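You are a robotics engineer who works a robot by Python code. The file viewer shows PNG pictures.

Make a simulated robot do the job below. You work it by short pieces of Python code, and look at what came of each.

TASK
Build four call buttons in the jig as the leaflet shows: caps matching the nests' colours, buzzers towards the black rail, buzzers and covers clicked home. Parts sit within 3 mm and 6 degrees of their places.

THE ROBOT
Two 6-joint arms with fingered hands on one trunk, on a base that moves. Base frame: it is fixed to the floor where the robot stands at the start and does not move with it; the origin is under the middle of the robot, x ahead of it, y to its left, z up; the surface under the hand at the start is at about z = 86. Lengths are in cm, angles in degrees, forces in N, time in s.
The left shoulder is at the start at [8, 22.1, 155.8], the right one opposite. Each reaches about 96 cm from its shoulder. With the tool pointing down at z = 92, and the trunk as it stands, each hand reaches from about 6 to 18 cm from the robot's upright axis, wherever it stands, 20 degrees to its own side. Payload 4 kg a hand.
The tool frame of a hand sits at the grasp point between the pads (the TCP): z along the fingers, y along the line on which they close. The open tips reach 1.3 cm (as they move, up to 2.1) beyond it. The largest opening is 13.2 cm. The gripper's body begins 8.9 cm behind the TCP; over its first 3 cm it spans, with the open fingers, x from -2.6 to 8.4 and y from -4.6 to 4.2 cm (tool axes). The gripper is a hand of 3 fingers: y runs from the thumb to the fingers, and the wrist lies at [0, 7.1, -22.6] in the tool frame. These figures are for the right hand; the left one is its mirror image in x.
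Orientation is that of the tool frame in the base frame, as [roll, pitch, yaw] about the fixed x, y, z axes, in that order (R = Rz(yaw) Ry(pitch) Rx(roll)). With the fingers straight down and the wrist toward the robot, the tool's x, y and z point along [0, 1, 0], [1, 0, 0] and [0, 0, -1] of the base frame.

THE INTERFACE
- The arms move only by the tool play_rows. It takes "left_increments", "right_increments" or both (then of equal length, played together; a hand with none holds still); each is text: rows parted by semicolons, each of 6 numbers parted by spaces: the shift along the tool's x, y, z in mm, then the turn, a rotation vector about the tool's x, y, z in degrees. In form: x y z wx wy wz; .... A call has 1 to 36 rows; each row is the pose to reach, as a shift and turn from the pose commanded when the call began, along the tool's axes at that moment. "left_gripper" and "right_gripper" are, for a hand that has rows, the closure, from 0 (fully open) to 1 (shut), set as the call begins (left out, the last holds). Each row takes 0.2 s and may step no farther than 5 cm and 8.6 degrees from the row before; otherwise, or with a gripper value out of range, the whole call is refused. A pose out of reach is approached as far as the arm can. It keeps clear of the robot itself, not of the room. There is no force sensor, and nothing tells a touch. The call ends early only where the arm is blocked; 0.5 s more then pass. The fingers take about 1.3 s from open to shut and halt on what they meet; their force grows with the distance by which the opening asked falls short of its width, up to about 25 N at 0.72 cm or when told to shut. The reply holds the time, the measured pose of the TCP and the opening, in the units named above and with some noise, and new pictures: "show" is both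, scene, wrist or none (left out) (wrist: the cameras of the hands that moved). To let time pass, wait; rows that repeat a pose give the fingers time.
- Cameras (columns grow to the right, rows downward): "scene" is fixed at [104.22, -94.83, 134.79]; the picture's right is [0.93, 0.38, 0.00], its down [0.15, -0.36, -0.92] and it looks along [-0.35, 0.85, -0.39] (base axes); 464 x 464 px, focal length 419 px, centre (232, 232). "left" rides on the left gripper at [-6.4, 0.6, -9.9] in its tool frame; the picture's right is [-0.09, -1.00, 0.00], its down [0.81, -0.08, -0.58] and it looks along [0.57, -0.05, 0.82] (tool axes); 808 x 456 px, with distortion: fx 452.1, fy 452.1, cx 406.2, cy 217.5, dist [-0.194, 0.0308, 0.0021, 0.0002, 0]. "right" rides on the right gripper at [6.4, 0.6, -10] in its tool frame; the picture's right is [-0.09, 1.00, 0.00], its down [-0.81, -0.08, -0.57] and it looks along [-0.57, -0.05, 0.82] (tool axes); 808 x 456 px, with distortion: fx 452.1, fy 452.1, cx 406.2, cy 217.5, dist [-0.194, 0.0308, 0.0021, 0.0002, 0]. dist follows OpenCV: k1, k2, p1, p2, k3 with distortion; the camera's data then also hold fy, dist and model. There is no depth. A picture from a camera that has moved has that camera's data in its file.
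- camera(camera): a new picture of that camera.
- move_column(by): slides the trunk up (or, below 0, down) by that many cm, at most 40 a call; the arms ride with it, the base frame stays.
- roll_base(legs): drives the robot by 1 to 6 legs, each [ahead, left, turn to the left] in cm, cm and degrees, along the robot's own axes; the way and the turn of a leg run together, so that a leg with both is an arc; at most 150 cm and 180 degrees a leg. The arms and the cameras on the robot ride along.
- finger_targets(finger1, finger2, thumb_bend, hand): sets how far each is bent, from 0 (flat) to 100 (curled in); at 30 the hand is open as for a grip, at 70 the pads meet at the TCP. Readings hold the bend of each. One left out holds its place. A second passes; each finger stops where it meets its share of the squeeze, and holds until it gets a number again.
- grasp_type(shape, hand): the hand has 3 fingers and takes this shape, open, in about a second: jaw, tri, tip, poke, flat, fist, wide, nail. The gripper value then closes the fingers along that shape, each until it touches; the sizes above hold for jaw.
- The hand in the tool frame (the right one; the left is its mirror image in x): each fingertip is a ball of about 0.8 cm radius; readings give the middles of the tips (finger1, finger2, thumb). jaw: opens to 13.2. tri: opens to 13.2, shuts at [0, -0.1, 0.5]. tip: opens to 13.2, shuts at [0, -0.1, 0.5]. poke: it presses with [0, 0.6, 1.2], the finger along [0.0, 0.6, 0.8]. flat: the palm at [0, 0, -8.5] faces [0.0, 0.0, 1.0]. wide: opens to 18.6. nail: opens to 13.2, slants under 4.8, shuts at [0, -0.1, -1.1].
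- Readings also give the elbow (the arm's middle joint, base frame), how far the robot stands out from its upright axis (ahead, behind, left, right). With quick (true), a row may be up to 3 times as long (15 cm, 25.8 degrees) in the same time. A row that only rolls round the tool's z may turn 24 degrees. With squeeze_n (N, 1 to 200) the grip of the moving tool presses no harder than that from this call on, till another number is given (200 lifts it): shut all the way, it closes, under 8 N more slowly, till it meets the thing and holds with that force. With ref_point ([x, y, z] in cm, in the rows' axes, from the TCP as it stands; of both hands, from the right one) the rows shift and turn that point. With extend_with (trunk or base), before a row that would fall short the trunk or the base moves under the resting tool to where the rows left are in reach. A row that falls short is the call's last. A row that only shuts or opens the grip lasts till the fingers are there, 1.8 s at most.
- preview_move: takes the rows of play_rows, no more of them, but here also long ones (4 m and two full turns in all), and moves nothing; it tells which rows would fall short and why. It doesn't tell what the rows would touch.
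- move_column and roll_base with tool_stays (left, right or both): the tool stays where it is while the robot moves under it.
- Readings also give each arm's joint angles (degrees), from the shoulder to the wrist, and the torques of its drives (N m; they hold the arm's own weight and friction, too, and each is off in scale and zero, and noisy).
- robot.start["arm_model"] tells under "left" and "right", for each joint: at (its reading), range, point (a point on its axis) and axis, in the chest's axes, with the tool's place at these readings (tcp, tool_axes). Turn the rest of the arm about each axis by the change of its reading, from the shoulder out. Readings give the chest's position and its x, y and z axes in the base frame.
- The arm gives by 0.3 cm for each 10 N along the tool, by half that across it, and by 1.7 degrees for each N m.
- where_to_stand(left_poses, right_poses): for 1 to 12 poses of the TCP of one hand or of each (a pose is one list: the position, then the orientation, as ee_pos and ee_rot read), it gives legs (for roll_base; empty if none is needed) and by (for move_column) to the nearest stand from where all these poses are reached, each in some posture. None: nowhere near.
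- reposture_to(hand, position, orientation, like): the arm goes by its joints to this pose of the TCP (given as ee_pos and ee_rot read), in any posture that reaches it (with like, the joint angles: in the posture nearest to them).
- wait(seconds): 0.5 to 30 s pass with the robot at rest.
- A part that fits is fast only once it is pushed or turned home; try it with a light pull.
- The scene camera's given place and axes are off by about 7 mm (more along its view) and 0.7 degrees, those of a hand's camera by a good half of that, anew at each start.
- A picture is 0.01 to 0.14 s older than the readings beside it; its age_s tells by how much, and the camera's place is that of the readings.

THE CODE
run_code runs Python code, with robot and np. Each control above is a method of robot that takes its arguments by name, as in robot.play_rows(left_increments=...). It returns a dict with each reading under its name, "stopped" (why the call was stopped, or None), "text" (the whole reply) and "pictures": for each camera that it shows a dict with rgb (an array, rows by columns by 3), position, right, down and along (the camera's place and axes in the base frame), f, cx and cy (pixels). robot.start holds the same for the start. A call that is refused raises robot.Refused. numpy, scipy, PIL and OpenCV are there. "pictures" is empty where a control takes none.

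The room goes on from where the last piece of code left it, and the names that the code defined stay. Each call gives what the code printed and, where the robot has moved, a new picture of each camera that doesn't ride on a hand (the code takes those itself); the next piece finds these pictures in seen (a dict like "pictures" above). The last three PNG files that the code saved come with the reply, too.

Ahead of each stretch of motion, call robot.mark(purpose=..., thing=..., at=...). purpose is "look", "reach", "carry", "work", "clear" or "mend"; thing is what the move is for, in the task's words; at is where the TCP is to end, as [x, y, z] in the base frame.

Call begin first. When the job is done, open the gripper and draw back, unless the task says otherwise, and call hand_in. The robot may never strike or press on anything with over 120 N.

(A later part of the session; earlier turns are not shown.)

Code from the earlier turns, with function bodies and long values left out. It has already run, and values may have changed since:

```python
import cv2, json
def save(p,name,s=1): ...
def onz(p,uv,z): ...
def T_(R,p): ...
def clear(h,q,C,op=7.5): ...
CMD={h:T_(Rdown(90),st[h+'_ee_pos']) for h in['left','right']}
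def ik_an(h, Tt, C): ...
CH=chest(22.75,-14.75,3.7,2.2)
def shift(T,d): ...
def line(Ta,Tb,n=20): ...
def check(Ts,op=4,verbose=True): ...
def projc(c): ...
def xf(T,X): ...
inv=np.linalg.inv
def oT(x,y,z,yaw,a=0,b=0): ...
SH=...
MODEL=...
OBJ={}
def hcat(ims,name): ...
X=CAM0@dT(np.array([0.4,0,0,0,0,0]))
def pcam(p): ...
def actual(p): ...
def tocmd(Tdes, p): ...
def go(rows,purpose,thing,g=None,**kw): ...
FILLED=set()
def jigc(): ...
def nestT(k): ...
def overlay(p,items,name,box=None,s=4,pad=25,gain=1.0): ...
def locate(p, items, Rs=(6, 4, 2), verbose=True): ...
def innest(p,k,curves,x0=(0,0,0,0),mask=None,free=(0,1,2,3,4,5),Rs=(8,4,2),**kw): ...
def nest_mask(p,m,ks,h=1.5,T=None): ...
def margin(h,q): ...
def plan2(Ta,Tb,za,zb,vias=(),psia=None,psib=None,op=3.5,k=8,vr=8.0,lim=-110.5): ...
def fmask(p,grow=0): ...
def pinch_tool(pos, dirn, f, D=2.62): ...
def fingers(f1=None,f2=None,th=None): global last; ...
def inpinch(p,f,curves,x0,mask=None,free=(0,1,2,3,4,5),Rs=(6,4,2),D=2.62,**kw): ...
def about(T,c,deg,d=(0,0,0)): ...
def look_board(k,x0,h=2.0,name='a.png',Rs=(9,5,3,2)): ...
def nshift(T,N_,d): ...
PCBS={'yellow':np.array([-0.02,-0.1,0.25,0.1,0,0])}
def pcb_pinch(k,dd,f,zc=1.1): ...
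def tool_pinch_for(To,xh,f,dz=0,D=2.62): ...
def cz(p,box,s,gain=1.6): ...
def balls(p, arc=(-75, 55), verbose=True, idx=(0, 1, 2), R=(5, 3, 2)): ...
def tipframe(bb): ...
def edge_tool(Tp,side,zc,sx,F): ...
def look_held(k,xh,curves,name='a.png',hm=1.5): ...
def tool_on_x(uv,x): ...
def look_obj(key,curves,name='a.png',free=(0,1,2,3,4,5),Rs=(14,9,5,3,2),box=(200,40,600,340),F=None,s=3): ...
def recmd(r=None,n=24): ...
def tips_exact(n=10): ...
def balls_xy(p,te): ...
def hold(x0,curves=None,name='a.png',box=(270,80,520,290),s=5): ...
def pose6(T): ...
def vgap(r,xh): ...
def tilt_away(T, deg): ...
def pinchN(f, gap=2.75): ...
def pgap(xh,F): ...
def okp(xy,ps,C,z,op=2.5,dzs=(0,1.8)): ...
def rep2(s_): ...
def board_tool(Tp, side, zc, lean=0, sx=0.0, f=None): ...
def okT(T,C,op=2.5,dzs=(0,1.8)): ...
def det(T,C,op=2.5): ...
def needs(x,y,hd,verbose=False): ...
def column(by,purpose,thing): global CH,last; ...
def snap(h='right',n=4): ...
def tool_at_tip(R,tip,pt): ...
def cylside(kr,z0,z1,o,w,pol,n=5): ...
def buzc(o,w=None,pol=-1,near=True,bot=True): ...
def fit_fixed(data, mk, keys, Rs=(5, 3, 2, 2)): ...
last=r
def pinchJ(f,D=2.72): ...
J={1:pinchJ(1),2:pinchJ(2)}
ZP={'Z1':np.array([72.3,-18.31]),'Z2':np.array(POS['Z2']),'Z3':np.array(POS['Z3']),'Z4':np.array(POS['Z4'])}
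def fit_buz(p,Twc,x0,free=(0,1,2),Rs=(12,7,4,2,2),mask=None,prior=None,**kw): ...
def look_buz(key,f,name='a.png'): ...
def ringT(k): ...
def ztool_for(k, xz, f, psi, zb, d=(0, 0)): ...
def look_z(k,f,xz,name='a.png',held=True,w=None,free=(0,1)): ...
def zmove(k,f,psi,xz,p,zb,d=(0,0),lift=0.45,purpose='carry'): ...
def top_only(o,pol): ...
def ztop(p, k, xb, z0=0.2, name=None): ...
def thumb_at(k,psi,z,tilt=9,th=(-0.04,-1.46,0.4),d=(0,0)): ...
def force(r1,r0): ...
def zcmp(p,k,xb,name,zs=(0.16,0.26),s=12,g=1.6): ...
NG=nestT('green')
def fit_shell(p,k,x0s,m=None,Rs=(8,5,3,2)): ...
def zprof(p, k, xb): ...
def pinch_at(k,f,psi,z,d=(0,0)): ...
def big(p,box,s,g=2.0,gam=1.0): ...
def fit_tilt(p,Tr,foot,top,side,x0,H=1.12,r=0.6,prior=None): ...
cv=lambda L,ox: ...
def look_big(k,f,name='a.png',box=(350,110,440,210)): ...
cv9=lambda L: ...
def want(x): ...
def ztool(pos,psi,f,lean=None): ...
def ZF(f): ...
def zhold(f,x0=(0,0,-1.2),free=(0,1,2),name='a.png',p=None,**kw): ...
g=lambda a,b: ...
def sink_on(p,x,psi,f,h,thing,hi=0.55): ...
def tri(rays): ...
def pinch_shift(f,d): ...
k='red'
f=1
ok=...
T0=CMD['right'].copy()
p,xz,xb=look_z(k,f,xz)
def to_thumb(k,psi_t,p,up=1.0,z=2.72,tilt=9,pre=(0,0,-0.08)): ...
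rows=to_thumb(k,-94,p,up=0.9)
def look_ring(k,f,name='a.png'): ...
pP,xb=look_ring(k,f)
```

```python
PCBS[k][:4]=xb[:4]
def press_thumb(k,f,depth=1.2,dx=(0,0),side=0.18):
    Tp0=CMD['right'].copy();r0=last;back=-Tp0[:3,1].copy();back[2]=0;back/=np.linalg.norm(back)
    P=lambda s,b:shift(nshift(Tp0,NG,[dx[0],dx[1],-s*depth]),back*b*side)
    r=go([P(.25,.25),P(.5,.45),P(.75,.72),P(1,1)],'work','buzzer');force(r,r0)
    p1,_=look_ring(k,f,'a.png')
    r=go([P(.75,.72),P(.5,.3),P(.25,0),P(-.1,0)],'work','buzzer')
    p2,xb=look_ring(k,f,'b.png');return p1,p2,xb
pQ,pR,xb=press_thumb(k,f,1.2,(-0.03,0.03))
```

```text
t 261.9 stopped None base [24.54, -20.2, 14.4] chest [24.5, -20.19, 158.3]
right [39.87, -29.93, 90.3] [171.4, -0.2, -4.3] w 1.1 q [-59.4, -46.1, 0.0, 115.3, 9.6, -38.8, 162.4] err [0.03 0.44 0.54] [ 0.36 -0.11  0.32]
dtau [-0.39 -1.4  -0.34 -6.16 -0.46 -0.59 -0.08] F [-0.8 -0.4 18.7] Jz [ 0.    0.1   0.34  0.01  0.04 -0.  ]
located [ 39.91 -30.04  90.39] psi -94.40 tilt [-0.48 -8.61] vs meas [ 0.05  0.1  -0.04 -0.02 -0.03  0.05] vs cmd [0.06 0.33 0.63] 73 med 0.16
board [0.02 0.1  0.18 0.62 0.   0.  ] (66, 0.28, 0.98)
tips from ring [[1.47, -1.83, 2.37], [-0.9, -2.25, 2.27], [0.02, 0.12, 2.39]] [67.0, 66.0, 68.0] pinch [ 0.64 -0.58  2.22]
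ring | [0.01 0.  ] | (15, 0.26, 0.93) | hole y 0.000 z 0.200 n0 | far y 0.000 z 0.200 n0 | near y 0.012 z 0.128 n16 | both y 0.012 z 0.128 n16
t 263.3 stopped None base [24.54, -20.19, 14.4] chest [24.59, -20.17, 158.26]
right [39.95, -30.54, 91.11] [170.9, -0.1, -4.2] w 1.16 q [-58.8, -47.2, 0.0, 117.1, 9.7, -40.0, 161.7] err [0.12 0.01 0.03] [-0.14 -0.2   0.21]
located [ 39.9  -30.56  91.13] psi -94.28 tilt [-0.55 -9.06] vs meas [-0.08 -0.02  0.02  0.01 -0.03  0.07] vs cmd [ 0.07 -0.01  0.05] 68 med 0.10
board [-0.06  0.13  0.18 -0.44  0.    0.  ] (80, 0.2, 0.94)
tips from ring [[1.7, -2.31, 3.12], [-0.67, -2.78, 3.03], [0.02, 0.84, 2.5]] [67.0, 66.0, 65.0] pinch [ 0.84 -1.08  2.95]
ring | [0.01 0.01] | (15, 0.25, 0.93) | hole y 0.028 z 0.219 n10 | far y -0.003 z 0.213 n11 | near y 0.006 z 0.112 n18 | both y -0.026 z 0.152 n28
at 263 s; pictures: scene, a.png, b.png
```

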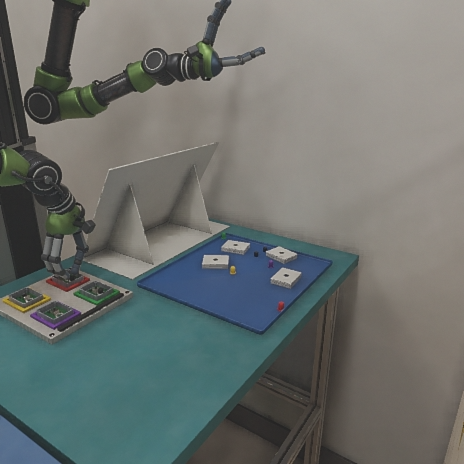

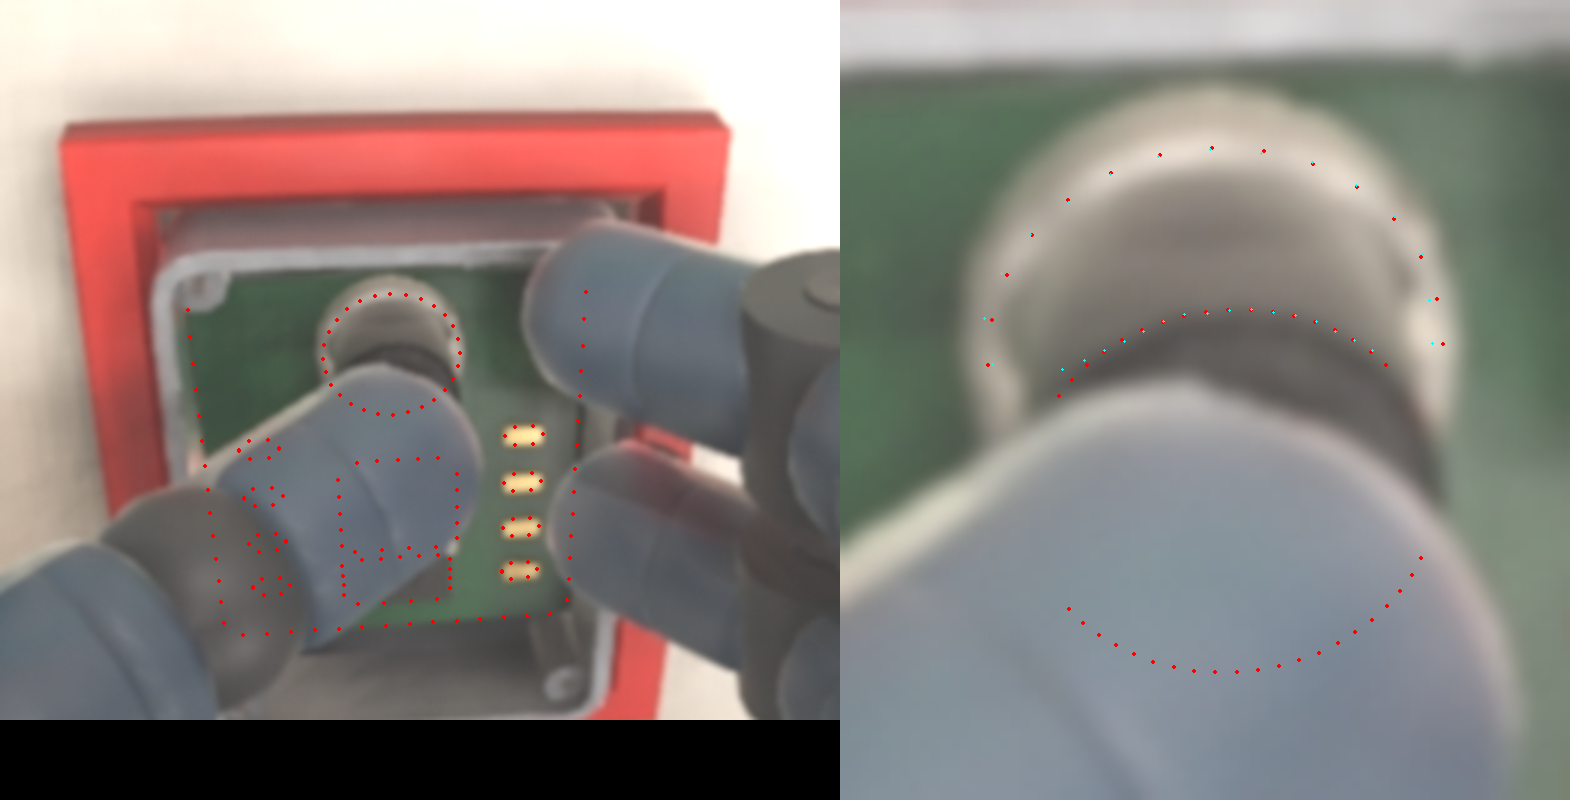

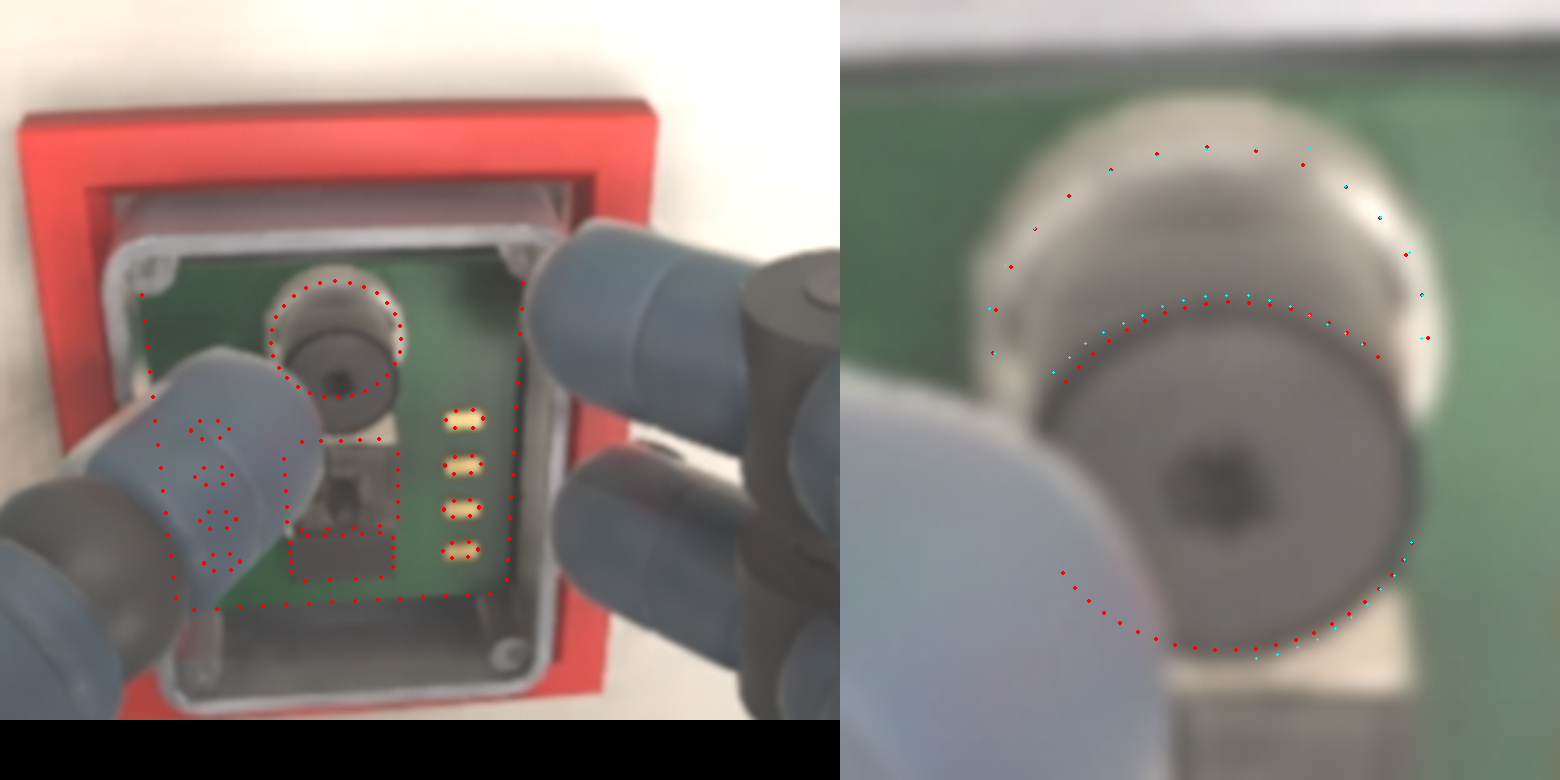

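```python
PCBS[k][:4]=xb[:4]
def qs(T,op=2):
    q=ik_an('right',T,CH)
    return 'none' if q is None else 'm%3.0f c%4.1f J1 %4.0f J2 %4.0f J6 %4.0f J7 %4.0f'%(margin('right',q),clear('right',q,CH,op),q[0],q[1],q[5],q[6])
for kk in('purple','yellow'):
    for f_,ps,ln in[(1,-101,3),(1,-101,7),(1,-95,3),(2,78,3),(2,78,7),(2,83,7)]:
        print(kk,f_,ps,ln,qs(ztool(xf(ringT(kk),[0,0,1.7])[0],ps,f_,ln)))
    for ps in(-102,-80,-60,-12,30,78,100):print('   thumb',ps,qs(thumb_at(kk,ps,2.0)))
for z in('Z2','Z3'):
    for f_ in(1,2):
        for ps in(-128,-100,-76,-50,0,52,104,130,160):
            o=[qs(ztool([*ZP[z],87.85],ps,f_,ln)) for ln in(3,7)]
            if any(s!='none' for s in o):print(z,f_,ps,*o,sep=' | ')
```

```text
purple 1 -101 3 m-17 c14.7 J1   54 J2  -38 J6  -94 J7   59
purple 1 -101 7 m-16 c14.6 J1   48 J2  -37 J6  -93 J7   66
purple 1 -95 3 m-16 c14.7 J1   52 J2  -37 J6  -96 J7   55
purple 2 78 3 m 20 c 8.7 J1   -4 J2  -38 J6  -95 J7  -57
purple 2 78 7 m 14 c 9.8 J1    2 J2  -37 J6  -94 J7  -65
purple 2 83 7 m 15 c 9.6 J1    1 J2  -37 J6  -92 J7  -67
   thumb -102 m-18 c15.4 J1   50 J2  -39 J6  -88 J7   62
   thumb -80 m-16 c15.3 J1   45 J2  -37 J6  -96 J7   48
   thumb -60 m-15 c15.6 J1   40 J2  -36 J6 -102 J7   35
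   thumb -12 m -9 c12.1 J1   25 J2  -34 J6 -109 J7    1
   thumb 30 m  4 c12.1 J1   12 J2  -35 J6 -104 J7  -28
   thumb 78 m 16 c 9.5 J1    0 J2  -39 J6  -89 J7  -60
   thumb 100 m 18 c 9.6 J1   -2 J2  -42 J6  -79 J7  -75
yellow 1 -101 3 m-26 c 6.9 J1  113 J2  -47 J6 -104 J7    3
yellow 1 -101 7 m-26 c10.1 J1   95 J2  -47 J6 -101 J7   21
yellow 1 -95 3 m-26 c 7.9 J1  106 J2  -47 J6 -104 J7    4
yellow 2 78 3 m 11 c10.2 J1  -62 J2  -46 J6 -104 J7   -2
yellow 2 78 7 m 13 c10.8 J1  -46 J2  -47 J6 -102 J7  -19
yellow 2 83 7 m 13 c11.0 J1  -51 J2  -47 J6 -102 J7  -19
   thumb -102 m-28 c 7.2 J1  114 J2  -49 J6  -98 J7    2
   thumb -80 m-28 c11.4 J1   91 J2  -49 J6  -98 J7    3
   thumb -60 m-28 c13.2 J1   70 J2  -49 J6  -98 J7    4
   thumb -12 m -7 c11.2 J1   23 J2  -48 J6  -99 J7    3
   thumb 30 m 16 c10.7 J1  -17 J2  -48 J6  -99 J7    1
   thumb 78 m 16 c11.3 J1  -62 J2  -48 J6  -99 J7   -1
   thumb 100 m 16 c10.7 J1  -83 J2  -48 J6  -99 J7   -2
Z2 | 1 | -128 | m -2 c 6.4 J1  -34 J2   23 J6  -36 J7  174 | m  2 c 7.6 J1  -33 J2   25 J6  -38 J7  170
Z2 | 1 | -100 | m 14 c 8.0 J1  -31 J2   25 J6  -44 J7  129 | m 12 c 9.7 J1  -30 J2   29 J6  -46 J7  128
Z2 | 1 | -76 | m 12 c10.3 J1  -30 J2   30 J6  -56 J7  101 | m  8 c12.7 J1  -30 J2   36 J6  -55 J7  100
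Z2 | 1 | 160 | m  9 c 7.7 J1  -40 J2   34 J6  -60 J7  -85 | m 12 c 6.7 J1  -39 J2   30 J6  -59 J7  -87
Z2 | 2 | -128 | m -4 c 6.3 J1  -34 J2   23 J6  -36 J7  176 | m -8 c 6.2 J1  -36 J2   25 J6  -37 J7 -180
Z2 | 2 | -100 | m 15 c 7.9 J1  -31 J2   25 J6  -42 J7  129 | m 15 c 7.2 J1  -33 J2   25 J6  -41 J7  134
Z2 | 2 | -76 | m 12 c10.2 J1  -30 J2   30 J6  -53 J7  100 | m 14 c 8.8 J1  -31 J2   27 J6  -52 J7  102
Z2 | 2 | -50 | none | m 10 c11.5 J1  -30 J2   33 J6  -64 J7   75
Z2 | 2 | 160 | m  9 c 7.8 J1  -40 J2   35 J6  -62 J7  -86 | none
Z3 | 1 | -128 | m -3 c 9.4 J1  -36 J2   34 J6  -28 J7  175 | m  3 c11.2 J1  -34 J2   38 J6  -28 J7  169
Z3 | 1 | -100 | m  7 c12.0 J1  -33 J2   39 J6  -35 J7  122 | none
Z3 | 2 | -128 | m -7 c 9.3 J1  -36 J2   34 J6  -28 J7  179 | m -3 c 9.7 J1  -38 J2   37 J6  -28 J7 -175
Z3 | 2 | -100 | m  7 c11.7 J1  -33 J2   38 J6  -33 J7  123 | m  8 c10.6 J1  -35 J2   37 J6  -32 J7  130
at 263 s; pictures: none, as the robot has not moved
```

```python
for kk in('purple','yellow'):
    for ps in(46,52):print(kk,ps,qs(ztool(xf(ringT(kk),[0,0,1.7])[0],ps,1,6)))
f=2;psp=-64
Tb=ztool([*ZP['Z2'],86.6+3.2],psp,f);print(qs(Tb),qs(shift(Tb,[0,0,-2])))
rows,ok=plan2(CMD['right'],Tb,92.3,91.3,vias=[(53,-25,92.5,-90)],op=2.0);assert ok
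r=go(rows,'reach','buzzer',g=0.89,squeeze_n=12)
p,x,x3=look_buz('Z2',f);pz=p
save(p,'b.png')
```

```text
purple 46 m 13 c 9.7 J1    2 J2  -36 J6 -102 J7  -32
purple 52 m 15 c 9.4 J1    1 J2  -37 J6 -100 J7  -36
yellow 46 m 12 c10.5 J1  -44 J2  -47 J6 -103 J7   14
yellow 52 m 12 c10.8 J1  -50 J2  -47 J6 -103 J7   13
m 15 c 8.9 J1  -30 J2   27 J6  -62 J7   93 m 12 c 9.9 J1  -30 J2   30 J6  -57 J7   89
rows 15 joint margin 14.9 stand clear 0.9 max dq [14.  7.  0. 10.  8.  7. 18.] tilt 9 
 low z [90.4 90.9 90.9 91.  91.1 91.1 91.  90.9 90.8 90.7 90.5 90.3 90.1 89.7 88.9] 
 q end [-30.  27.   0.  47.  36. -62.  93.]
Traceback (most recent call last):
  File "code227", line 5, in <module>
    rows,ok=plan2(CMD['right'],Tb,92.3,91.3,vias=[(53,-25,92.5,-90)],op=2.0);assert ok
                                                                                    ^^
AssertionError
at 263 s; pictures: none, as the robot has not moved
```

```python
rows,ok=plan2(CMD['right'],Tb,92.3,91.3,vias=[(53,-27,92.5,-92)],op=2.0);assert ok
r=go(rows,'reach','buzzer',g=0.89,squeeze_n=12)
p,x,x3=look_buz('Z2',f);pz=p
save(p,'b.png')
```

```text
rows 16 joint margin 14.9 stand clear 2.0 max dq [15.  6.  0.  9.  9.  7. 19.] tilt 9 
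 low z [90.4 90.9 90.9 91.  91.1 91.1 91.  91.  90.9 90.7 90.6 90.4 90.2 90.  89.6 88.9] 
 q end [-30.  27.   0.  47.  36. -62.  93.]
t 267.7 stopped None base [24.54, -20.2, 14.4] chest [24.75, -19.95, 158.11]
right [74.45, 2.23, 90.3] [174.5, -5.2, 25.7] w 1.48 q [-30.3, 25.4, 0.0, 49.8, 35.2, -62.7, 94.3] err [ 0.15 -0.19  0.  ] [-0.27 -0.05  0.37]
floor fixed [73.81  2.17 86.6 ] (58, 0.36, 0.95) free [73.71  2.13 86.38] (58, 0.14, 0.95)
 pinch [ 0.09 -0.25  3.22]
at 268 s; pictures: scene, a.png, b.png
```

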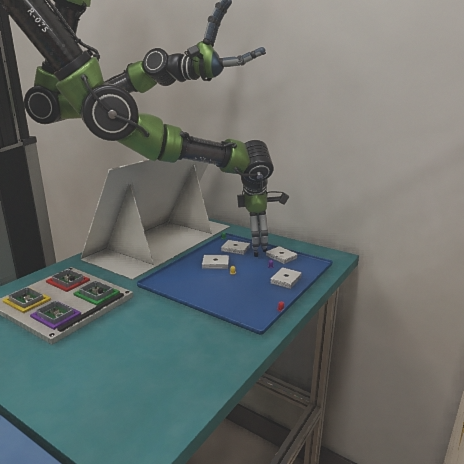

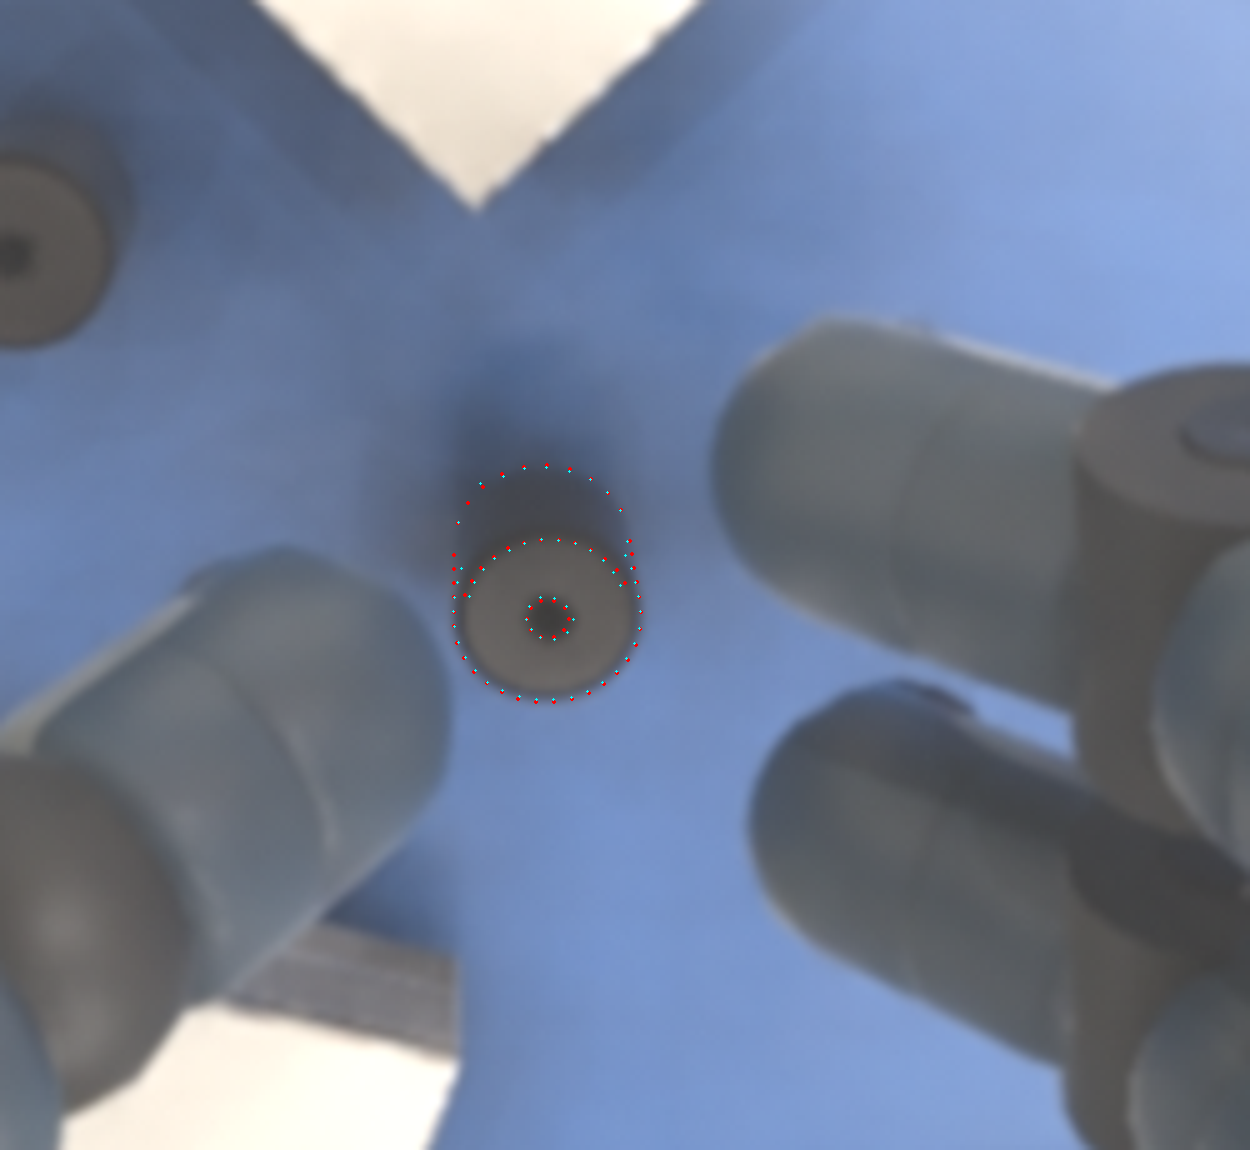

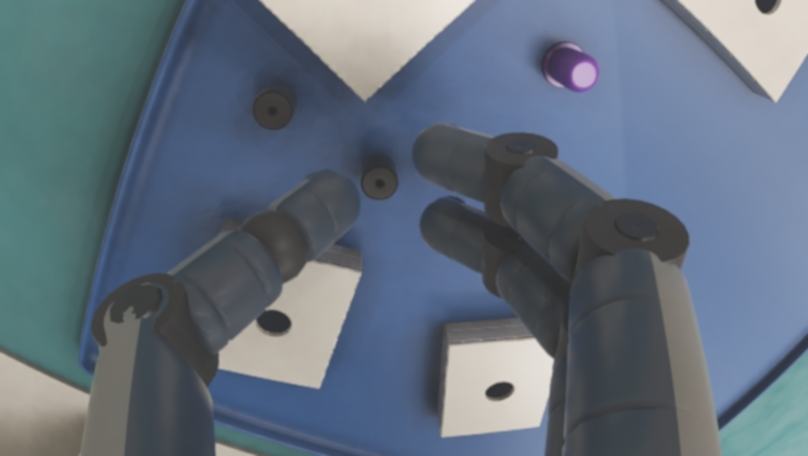

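```python
q=pcam(pz);print('C3 corner',onz(q,[(366,101)],87.8),'Z3',onz(q,[(272,111)],87.65))
xm=(x+x3)/2
sink_on(pz,xm,psp,f,1.22,'buzzer')
p,xz,it=zhold(f,x0=(0,0,-1.3));print(last['right_fingertips'])
_,xz1,_=zhold(f,x0=(0,0,-1.25),free=(0,1),p=p,name=None)
```

```text
C3 corner [76.22  3.39 87.8 ] Z3 [75.06  5.93 87.65]
t 268.9 stopped None base [24.54, -20.2, 14.4] chest [24.75, -19.93, 158.11]
right [74.14, 2.72, 88.13] [174.9, -5.3, 26.3] w 1.48 q [-30.6, 28.5, 0.0, 40.7, 37.7, -58.1, 89.7] err [-0.03  0.07 -0.06] [-0.03  0.09  0.1 ]
buzzer in pinch [ 0.01 -0.23 -1.23  0.    0.    0.  ] (40, 0.21, 0.95)
[[1.23, 1.48, 0.47], [-1.25, 1.47, 0.55], [-0.03, -1.6, 0.41]]
buzzer in pinch [-0.   -0.24 -1.25  0.    0.    0.  ] (40, 0.21, 0.95)
at 269 s; pictures: scene, a.png
```

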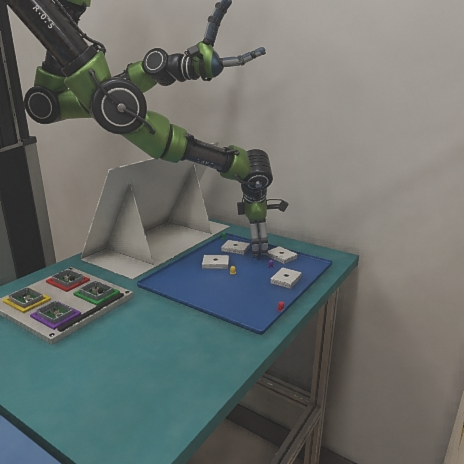

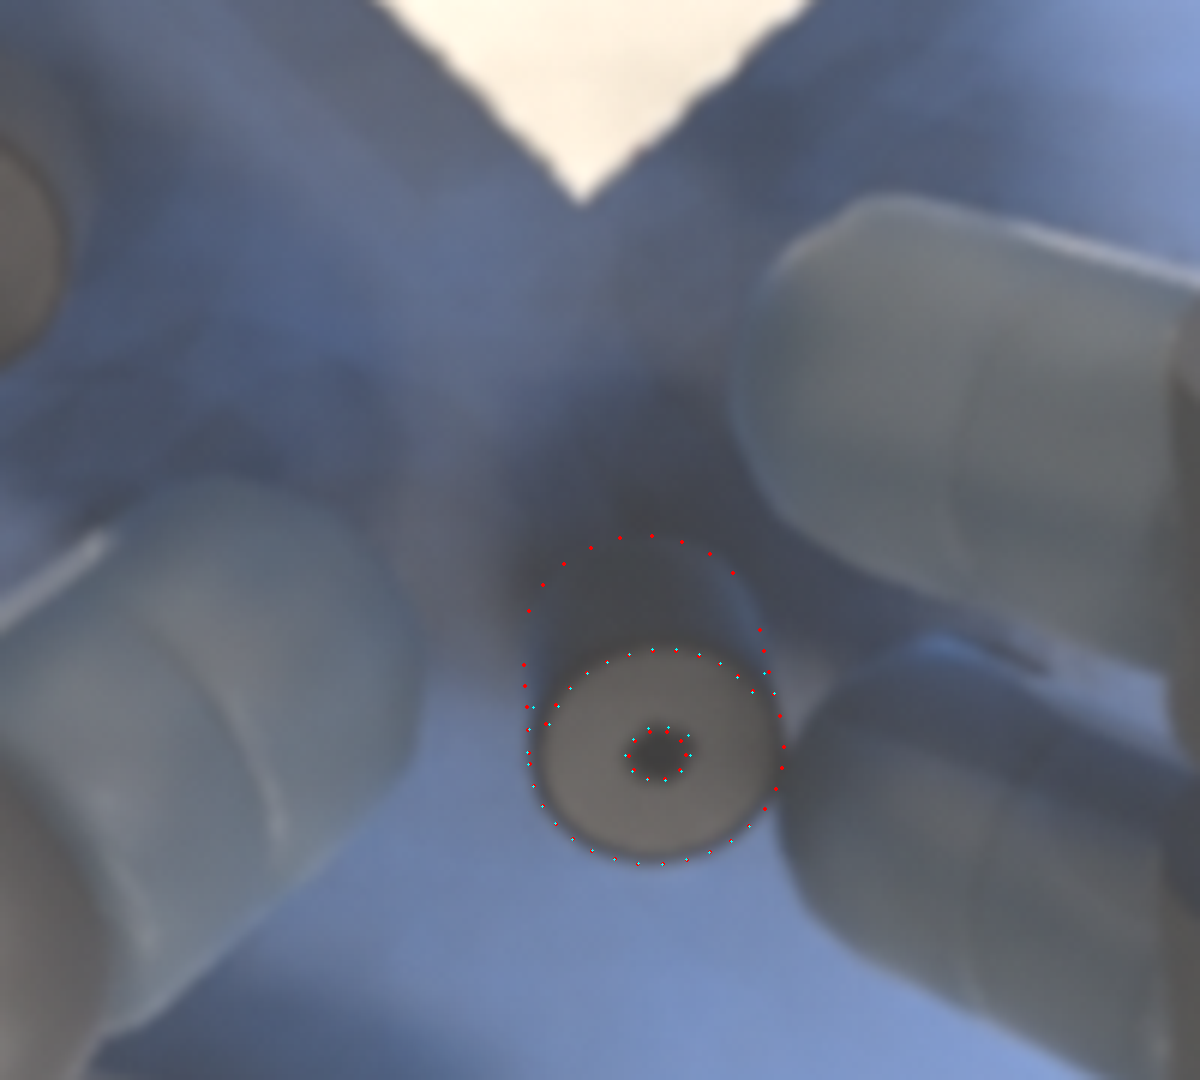

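```python
T2=pinch_shift(f,[0,-0.2,0.1])
r=go([T2]*5,'reach','buzzer',g=0.96,squeeze_n=2.5)
p,xz,it=zhold(f,x0=(0,0,-1.3));print(last['right_fingertips'],last['right_bend'])
tp=np.array(last['right_fingertips']);dd=np.linalg.norm(tp[f-1]-tp[2]);print('tip distance',dd)
if 2.6<dd<2.95 and abs(xz[0])<0.2:
    T0=CMD['right'].copy()
    r=go([shift(T0,[0,0,0.5]),shift(T0,[0,0,1.3]),shift(T0,[0,0,2.1])],'carry','buzzer')
    p,xz,it=zhold(f,x0=xz[:3],name='b.png');print(last['right_fingertips'],last['right_bend'])
```

```text
t 270.1 stopped None base [24.54, -20.2, 14.4] chest [24.74, -19.95, 158.11]
right [74.16, 2.59, 88.26] [175.0, -5.1, 26.4] w 0.84 q [-30.4, 27.9, 0.0, 41.6, 37.6, -58.5, 89.9] err [-0.01  0.14 -0.03] [ 0.08 -0.1  -0.02]
buzzer in pinch [-0.13 -0.02 -1.31  0.    0.    0.  ] (32, 0.31, 0.91)
[[1.17, 1.11, 0.55], [-1.19, 1.2, 0.52], [0.0, -1.14, 0.29]] [69.0, 68.0, 67.0]
tip distance 2.6352608978998644
t 271.2 stopped None base [24.54, -20.2, 14.4] chest [24.74, -19.96, 158.11]
right [74.1, 2.54, 90.61] [175.0, -5.1, 26.4] w 0.83 q [-30.3, 25.3, 0.0, 50.2, 35.7, -63.3, 93.8] err [-0.07  0.09  0.22] [ 0.08 -0.1  -0.02]
buzzer in pinch [-0.16 -0.03 -1.37  0.    0.    0.  ] (39, 0.32, 0.9)
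[[1.17, 1.11, 0.55], [-1.19, 1.2, 0.52], [0.0, -1.14, 0.29]] [69.0, 68.0, 67.0]
at 271 s; pictures: scene, a.png, b.png
```

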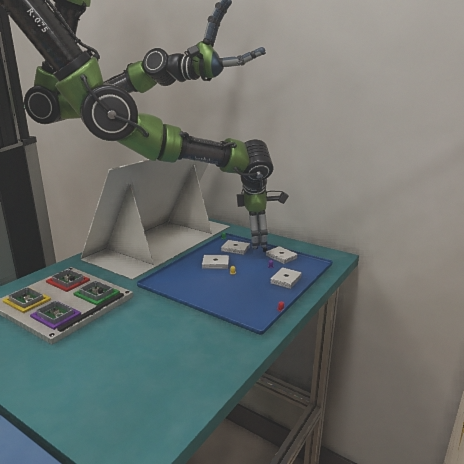

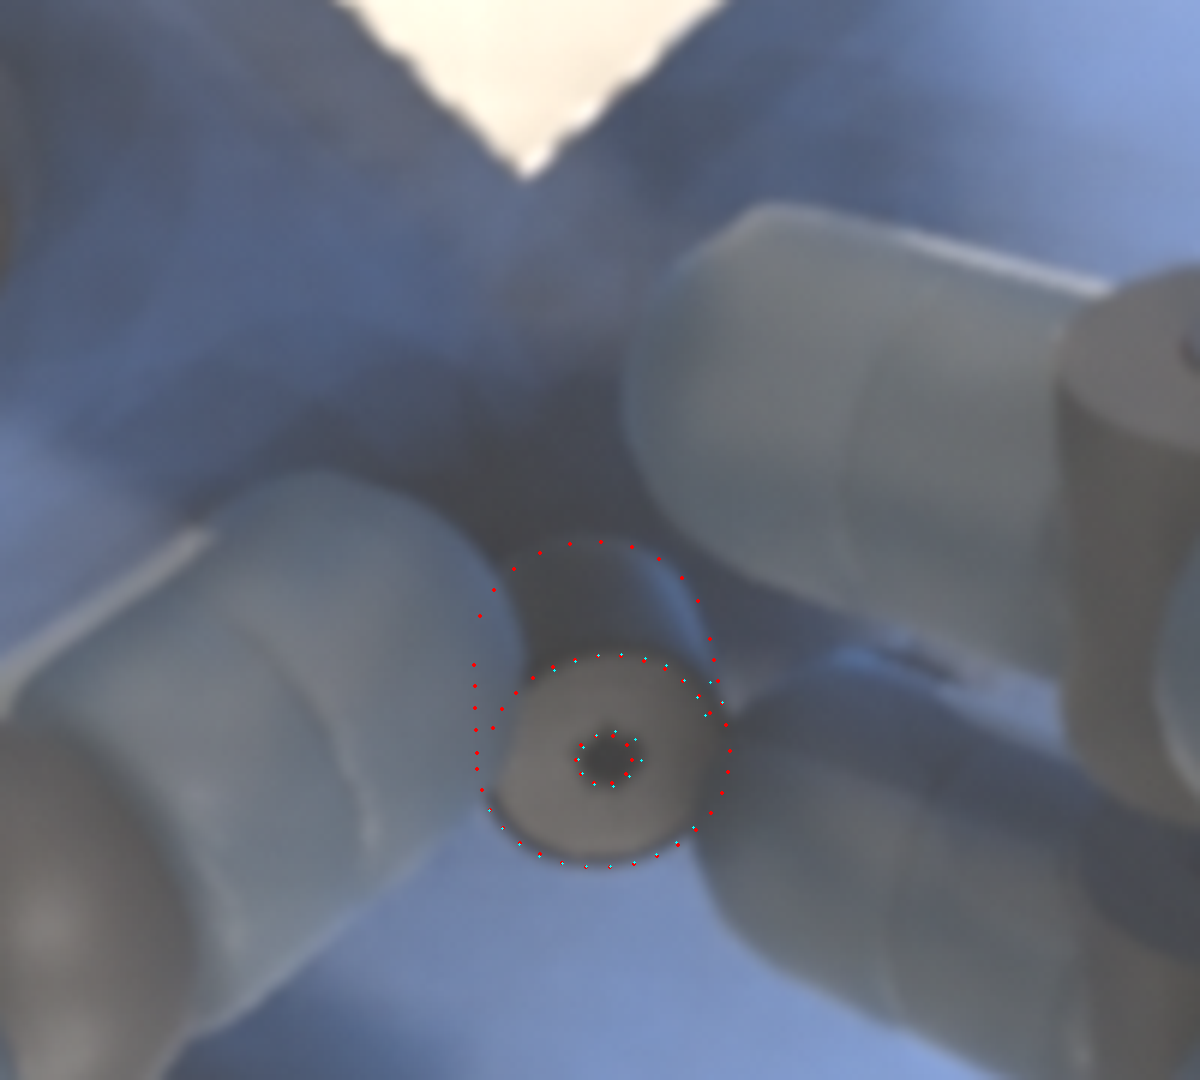

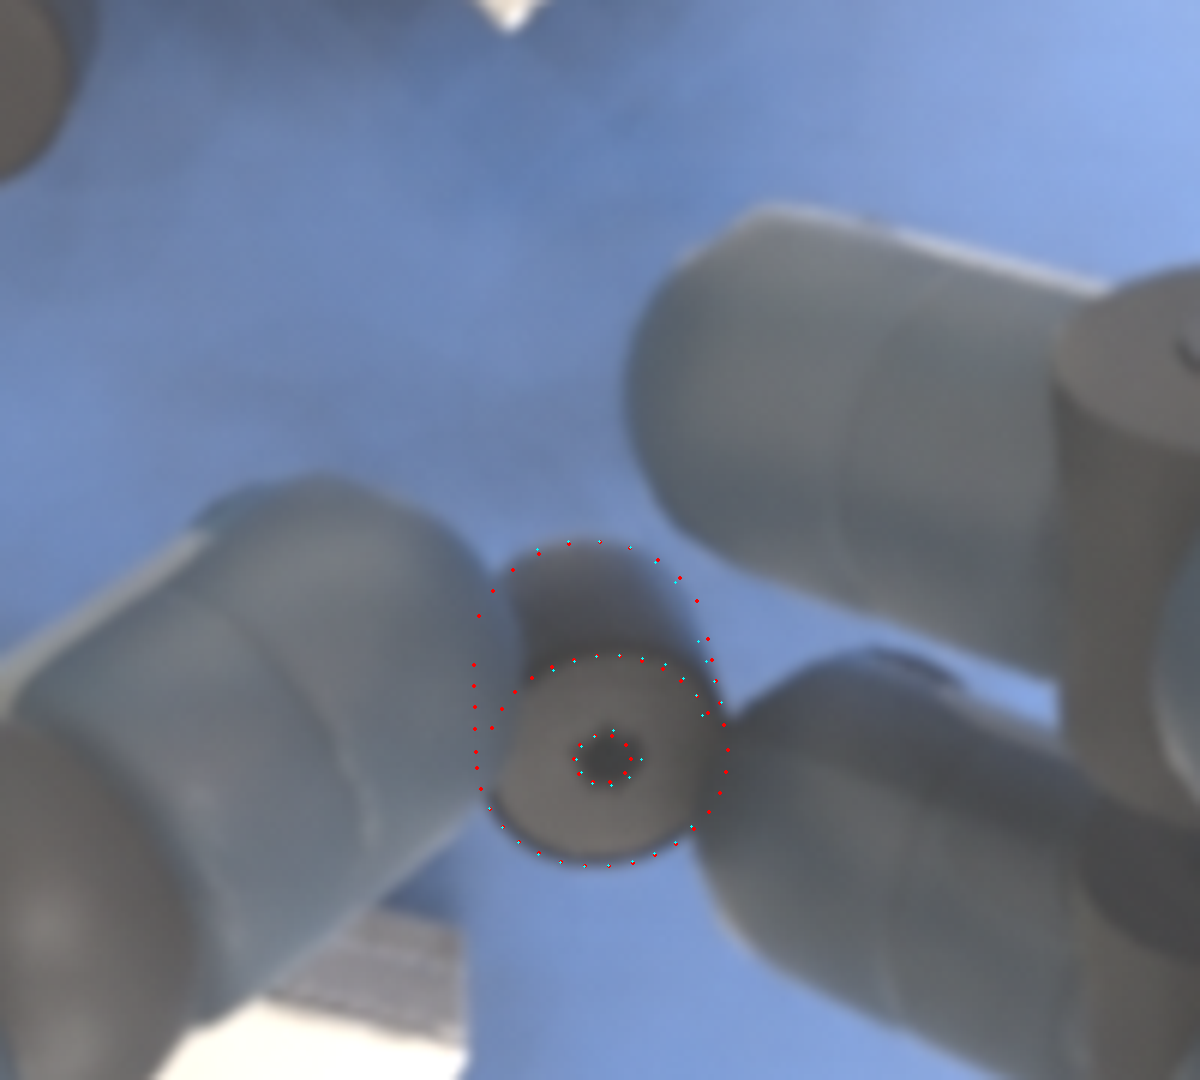

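```python
xz=np.array([-0.12,-0.02,-1.30,0,0,0]);k='purple';psi=77
Tb=ztool_for(k,xz,f,psi,1.2)
def qpath(rows):
    Q=np.array([ik_an('right',T,CH) for T in rows]);print(' J1',Q[:,0].round(),'\n J2',Q[:,1].round(),'\n J6',Q[:,5].round(),'\n J7',Q[:,6].round())
for vias in([],[(64,-16,92.3,0)],[(62,-20,92.3,20)]):
    rows,ok=plan2(CMD['right'],Tb,92.0,92.3,vias=vias,op=1.5,lim=-109);print(ok);qpath(rows)
```

```text
rows 21 joint margin 5.9 stand clear 2.4 max dq [ 5.  7.  0.  8.  5.  8. 12.] tilt 18 
 low z [90.  90.7 90.7 90.7 90.8 90.8 90.8 90.8 90.7 90.7 90.6 90.6 90.6 90.6 90.6 90.7 90.8 90.9 91.  90.3 89.5] 
 q end [  2. -37.   0. 113. -29. -96. -64.]
True
 J1 [-30. -29. -28. -27. -25. -24. -23. -22. -21. -20. -19. -18. -17. -16. -15. -14. -12.  -8.  -3.   2.   2.] 
 J2 [ 26.  22.  19.  15.  12.   9.   6.   1.  -5. -11. -15. -19. -23. -25. -28. -30. -31. -32. -35. -37. -37.] 
 J6 [ -64.  -71.  -79.  -86.  -93.  -99. -105. -109. -109. -109. -109. -109. -108. -108. -108. -108. -108. -109. -105.  -97.  -96.] 
 J7 [ 94.  91.  85.  78.  72.  65.  58.  50.  41.  32.  22.  13.   4.  -5. -14. -23. -33. -44. -56. -65. -64.]
rows 22 joint margin 5.9 stand clear 3.1 max dq [ 5.  6.  0.  8.  5.  8. 11.] tilt 18 
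 low z [89.9 90.7 90.8 90.8 90.9 90.9 91.  91.  90.9 90.8 90.8 90.7 90.7 90.7 90.7 90.7 90.8 90.9 91.  91.  90.3 89.5] 
 q end [  2. -37.   0. 113. -29. -96. -64.]
True
 J1 [-30. -29. -28. -27. -25. -24. -23. -22. -21. -20. -20. -19. -18. -17. -16. -15. -14. -11.  -8.  -3.   2.   2.] 
 J2 [ 26.  23.  20.  18.  15.  13.  10.   7.   0.  -5. -10. -14. -18. -21. -24. -27. -29. -30. -32. -35. -37. -37.] 
 J6 [ -64.  -72.  -79.  -85.  -92.  -98. -104. -108. -109. -109. -109. -109. -109. -109. -108. -108. -108. -108. -108. -104.  -97.  -96.] 
 J7 [ 94.  90.  84.  78.  72.  65.  59.  51.  43.  34.  26.  17.   8.  -1.  -9. -18. -27. -37. -47. -58. -65. -64.]
rows 22 joint margin 5.9 stand clear 3.1 max dq [ 5.  6.  0.  8.  5.  8. 11.] tilt 19 
 low z [90.  90.7 90.7 90.8 90.8 90.9 90.9 90.9 90.9 90.8 90.7 90.7 90.7 90.6 90.7 90.7 90.8 90.9 91.  91.  90.3 89.5] 
 q end [  2. -37.   0. 113. -29. -96. -64.]
True
 J1 [-30. -29. -28. -27. -26. -25. -24. -23. -22. -22. -21. -20. -19. -19. -18. -17. -15. -12.  -8.  -3.   2.   2.] 
 J2 [ 26.  23.  22.  20.  18.  16.  13.  10.   4.  -2.  -7. -11. -15. -18. -21. -24. -27. -29. -31. -35. -37. -37.] 
 J6 [ -64.  -72.  -79.  -85.  -91.  -97. -103. -108. -109. -109. -109. -109. -109. -109. -109. -108. -108. -108. -108. -103.  -97.  -96.] 
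 J7 [ 94.  89.  83.  77.  71.  64.  58.  50.  42.  34.  25.  17.   8.  -1. -10. -19. -28. -38. -49. -58. -65. -64.]
at 271 s; pictures: none, as the robot has not moved
```

```python
rows,ok=plan2(CMD['right'],Tb,92.0,92.3,op=1.5,lim=-109);assert ok
r=go(rows,'carry','buzzer')
def look_z(k,f,xz,name='a.png',held=True,w=None,free=(0,1),Rs=(6,4,3,2)):
    p=snap(n=8);m=fmask(p)
    locate(p,[(oT(*OBJ['jig']),jigc(),nest_mask(p,m.copy(),FILLED,1.6))],Rs=(10,6,4,2))
    Fp=ZF(f);Tpc=inv(Fp)@X
    xz2,itz,q_=fit_buz(p,Tpc,xz[:3],free=free,Rs=(5,3,2,2),w=np.array([-.3,1,-.3]) if w is None else w,bot=False);print('buzzer in pinch',xz2,q_)
    m2=m.copy();t=np.linspace(0,2*np.pi,16);cyl=np.array([(.66*np.cos(a),.66*np.sin(a),z) for a in t for z in(-.05,1.2)])
    cv2.fillConvexPoly(m2,cv2.convexHull(projc(xf(itz[0],cyl)).astype(np.int32)),1)
    xb,itb,qb=innest(p,k,MODEL['pcb'],x0=PCBS[k][:4],mask=m2,free=(0,1,3),Rs=Rs);print('board',xb,qb)
    Tr=nestT(k)@oT(*xb)@T_(np.eye(3),[SH['rx'],0,0]);Rel=inv(Tr)@actual(p)@Fp@oT(*xz2);print('buzzer foot from ring',Rel[:3,3],'tilt',np.degrees(Rel[:2,2]))
    print('tips in nest',xf(inv(nestT(k))@actual(p),np.array(p['r']['right_fingertips'])).round(2).tolist())
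    overlay(p,[itz,itb],name,box=(260,70,530,310),s=5,gain=1.3);return p,xz2,xb
p,xz,xb=look_z(k,f,xz)
```

```text
rows 21 joint margin 5.9 stand clear 2.4 max dq [ 5.  7.  0.  8.  5.  8. 12.] tilt 18 
 low z [90.  90.7 90.7 90.7 90.8 90.8 90.8 90.8 90.7 90.7 90.6 90.6 90.6 90.6 90.6 90.7 90.8 90.9 91.  90.3 89.5] 
 q end [  2. -37.   0. 113. -29. -96. -64.]
t 276.6 stopped None base [24.54, -20.2, 14.4] chest [24.58, -20.27, 158.14]
right [46.79, -41.41, 90.89] [175.1, -5.0, 166.8] w 0.83 q [2.3, -37.4, 0.0, 112.9, -29.3, -95.6, -63.9] err [-0.08  0.06  0.1 ] [ 0.34 -0.24  0.25]
located [ 46.83 -41.35  90.82] psi 76.35 tilt [-3.78  5.98] vs meas [ 0.05  0.1   0.04 -0.01  0.01  0.  ] vs cmd [-0.04  0.12  0.03] 52 med 0.10
buzzer in pinch [-0.12 -0.02 -1.3   0.    0.    0.  ] (31, 0.17, 0.77)
board [ 0.03 -0.11  0.24  1.38  0.    0.  ] (87, 0.21, 0.99)
buzzer foot from ring [-0.07  0.11  1.23] tilt [-0.12  0.3 ]
tips in nest [[-0.45, 1.26, 2.92], [1.96, 1.24, 2.76], [0.68, -1.02, 2.88]]
at 277 s; pictures: scene, a.png
```

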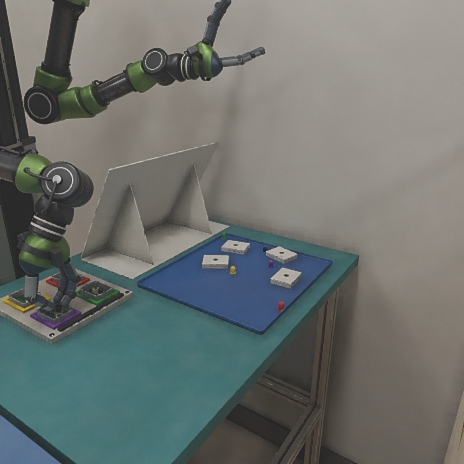

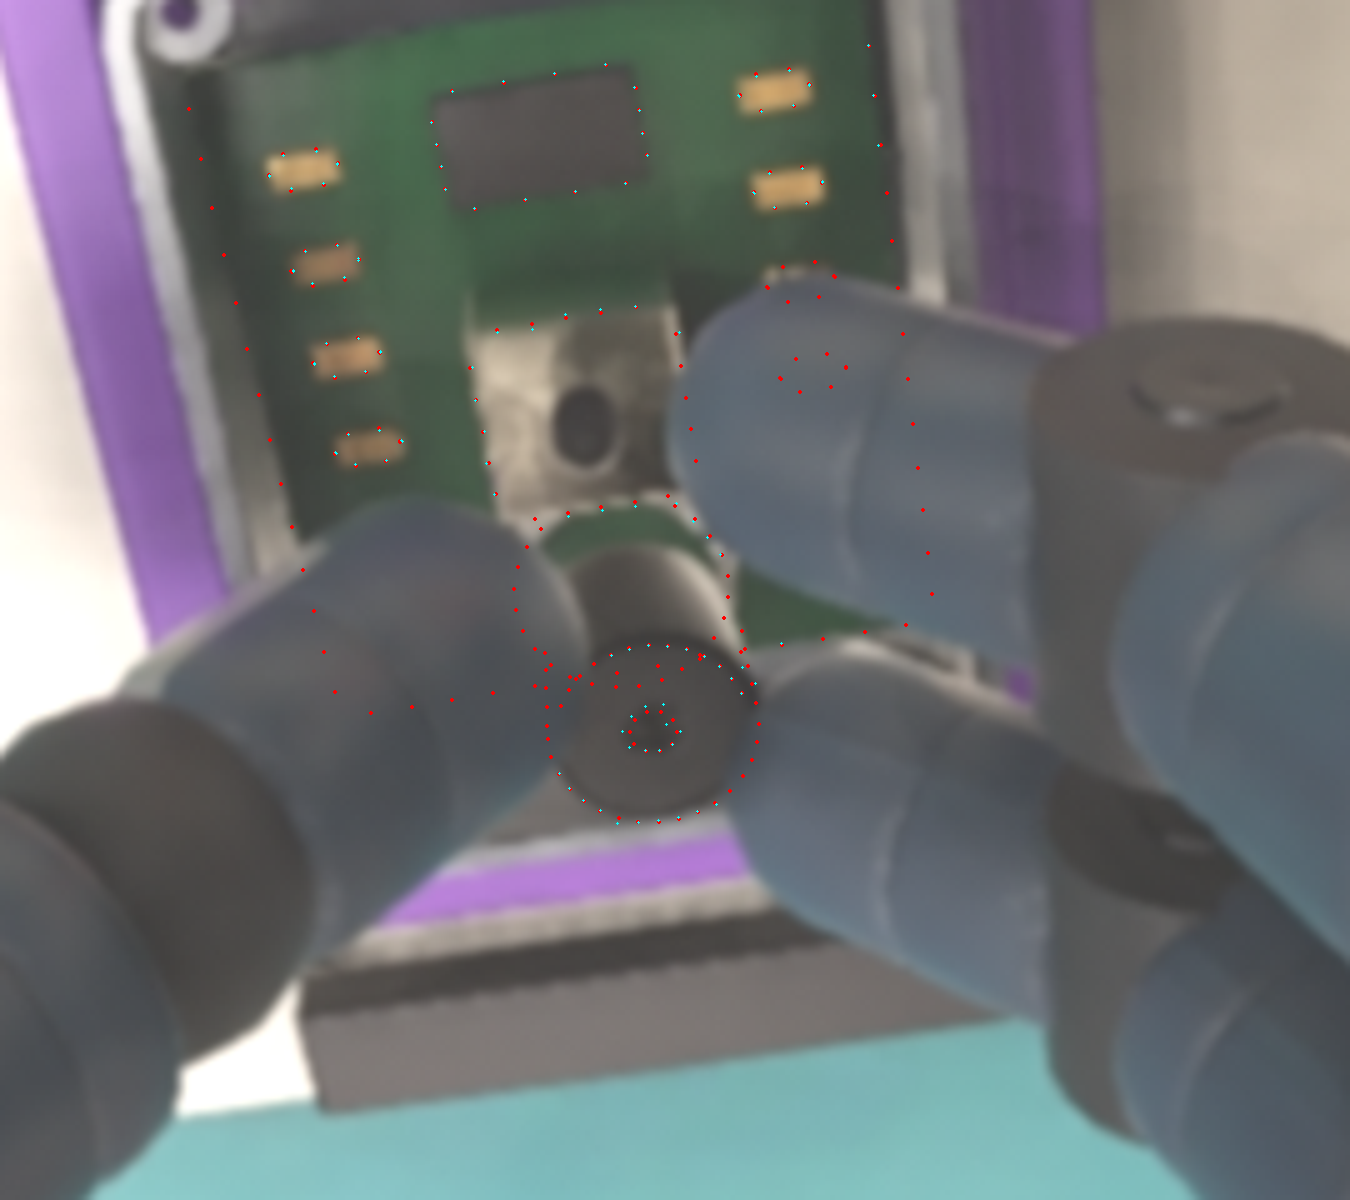

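```python
PCBS[k][:4]=xb[:4]
zmove(k,f,psi,xz,p,0.66,d=(0,0.0))
p,xz,xb=look_z(k,f,xz)
```

```text
t 277.3 stopped None base [24.54, -20.2, 14.4] chest [24.58, -20.26, 158.14]
right [46.94, -41.59, 90.19] [174.6, -5.4, 167.3] w 0.83 q [3.9, -37.0, 0.0, 111.8, -29.5, -94.1, -65.5] err [ 0.03  0.02 -0.03] [0.16 0.04 0.06]
located [ 46.88 -41.5   90.24] psi 76.80 tilt [-4.07  6.44] vs meas [ 0.02  0.1  -0.02 -0.03  0.02 -0.  ] vs cmd [-0.03  0.11  0.02] 45 med 0.09
buzzer in pinch [-0.11  0.   -1.3   0.    0.    0.  ] (30, 0.32, 0.87)
board [ 0.02 -0.1   0.24  1.27  0.    0.  ] (82, 0.23, 0.99)
buzzer foot from ring [-0.01 -0.02  0.65] tilt [ 0.2  -0.13]
tips in nest [[-0.38, 1.12, 2.36], [2.03, 1.12, 2.19], [0.77, -1.15, 2.3]]
at 277 s; pictures: scene, a.png
```

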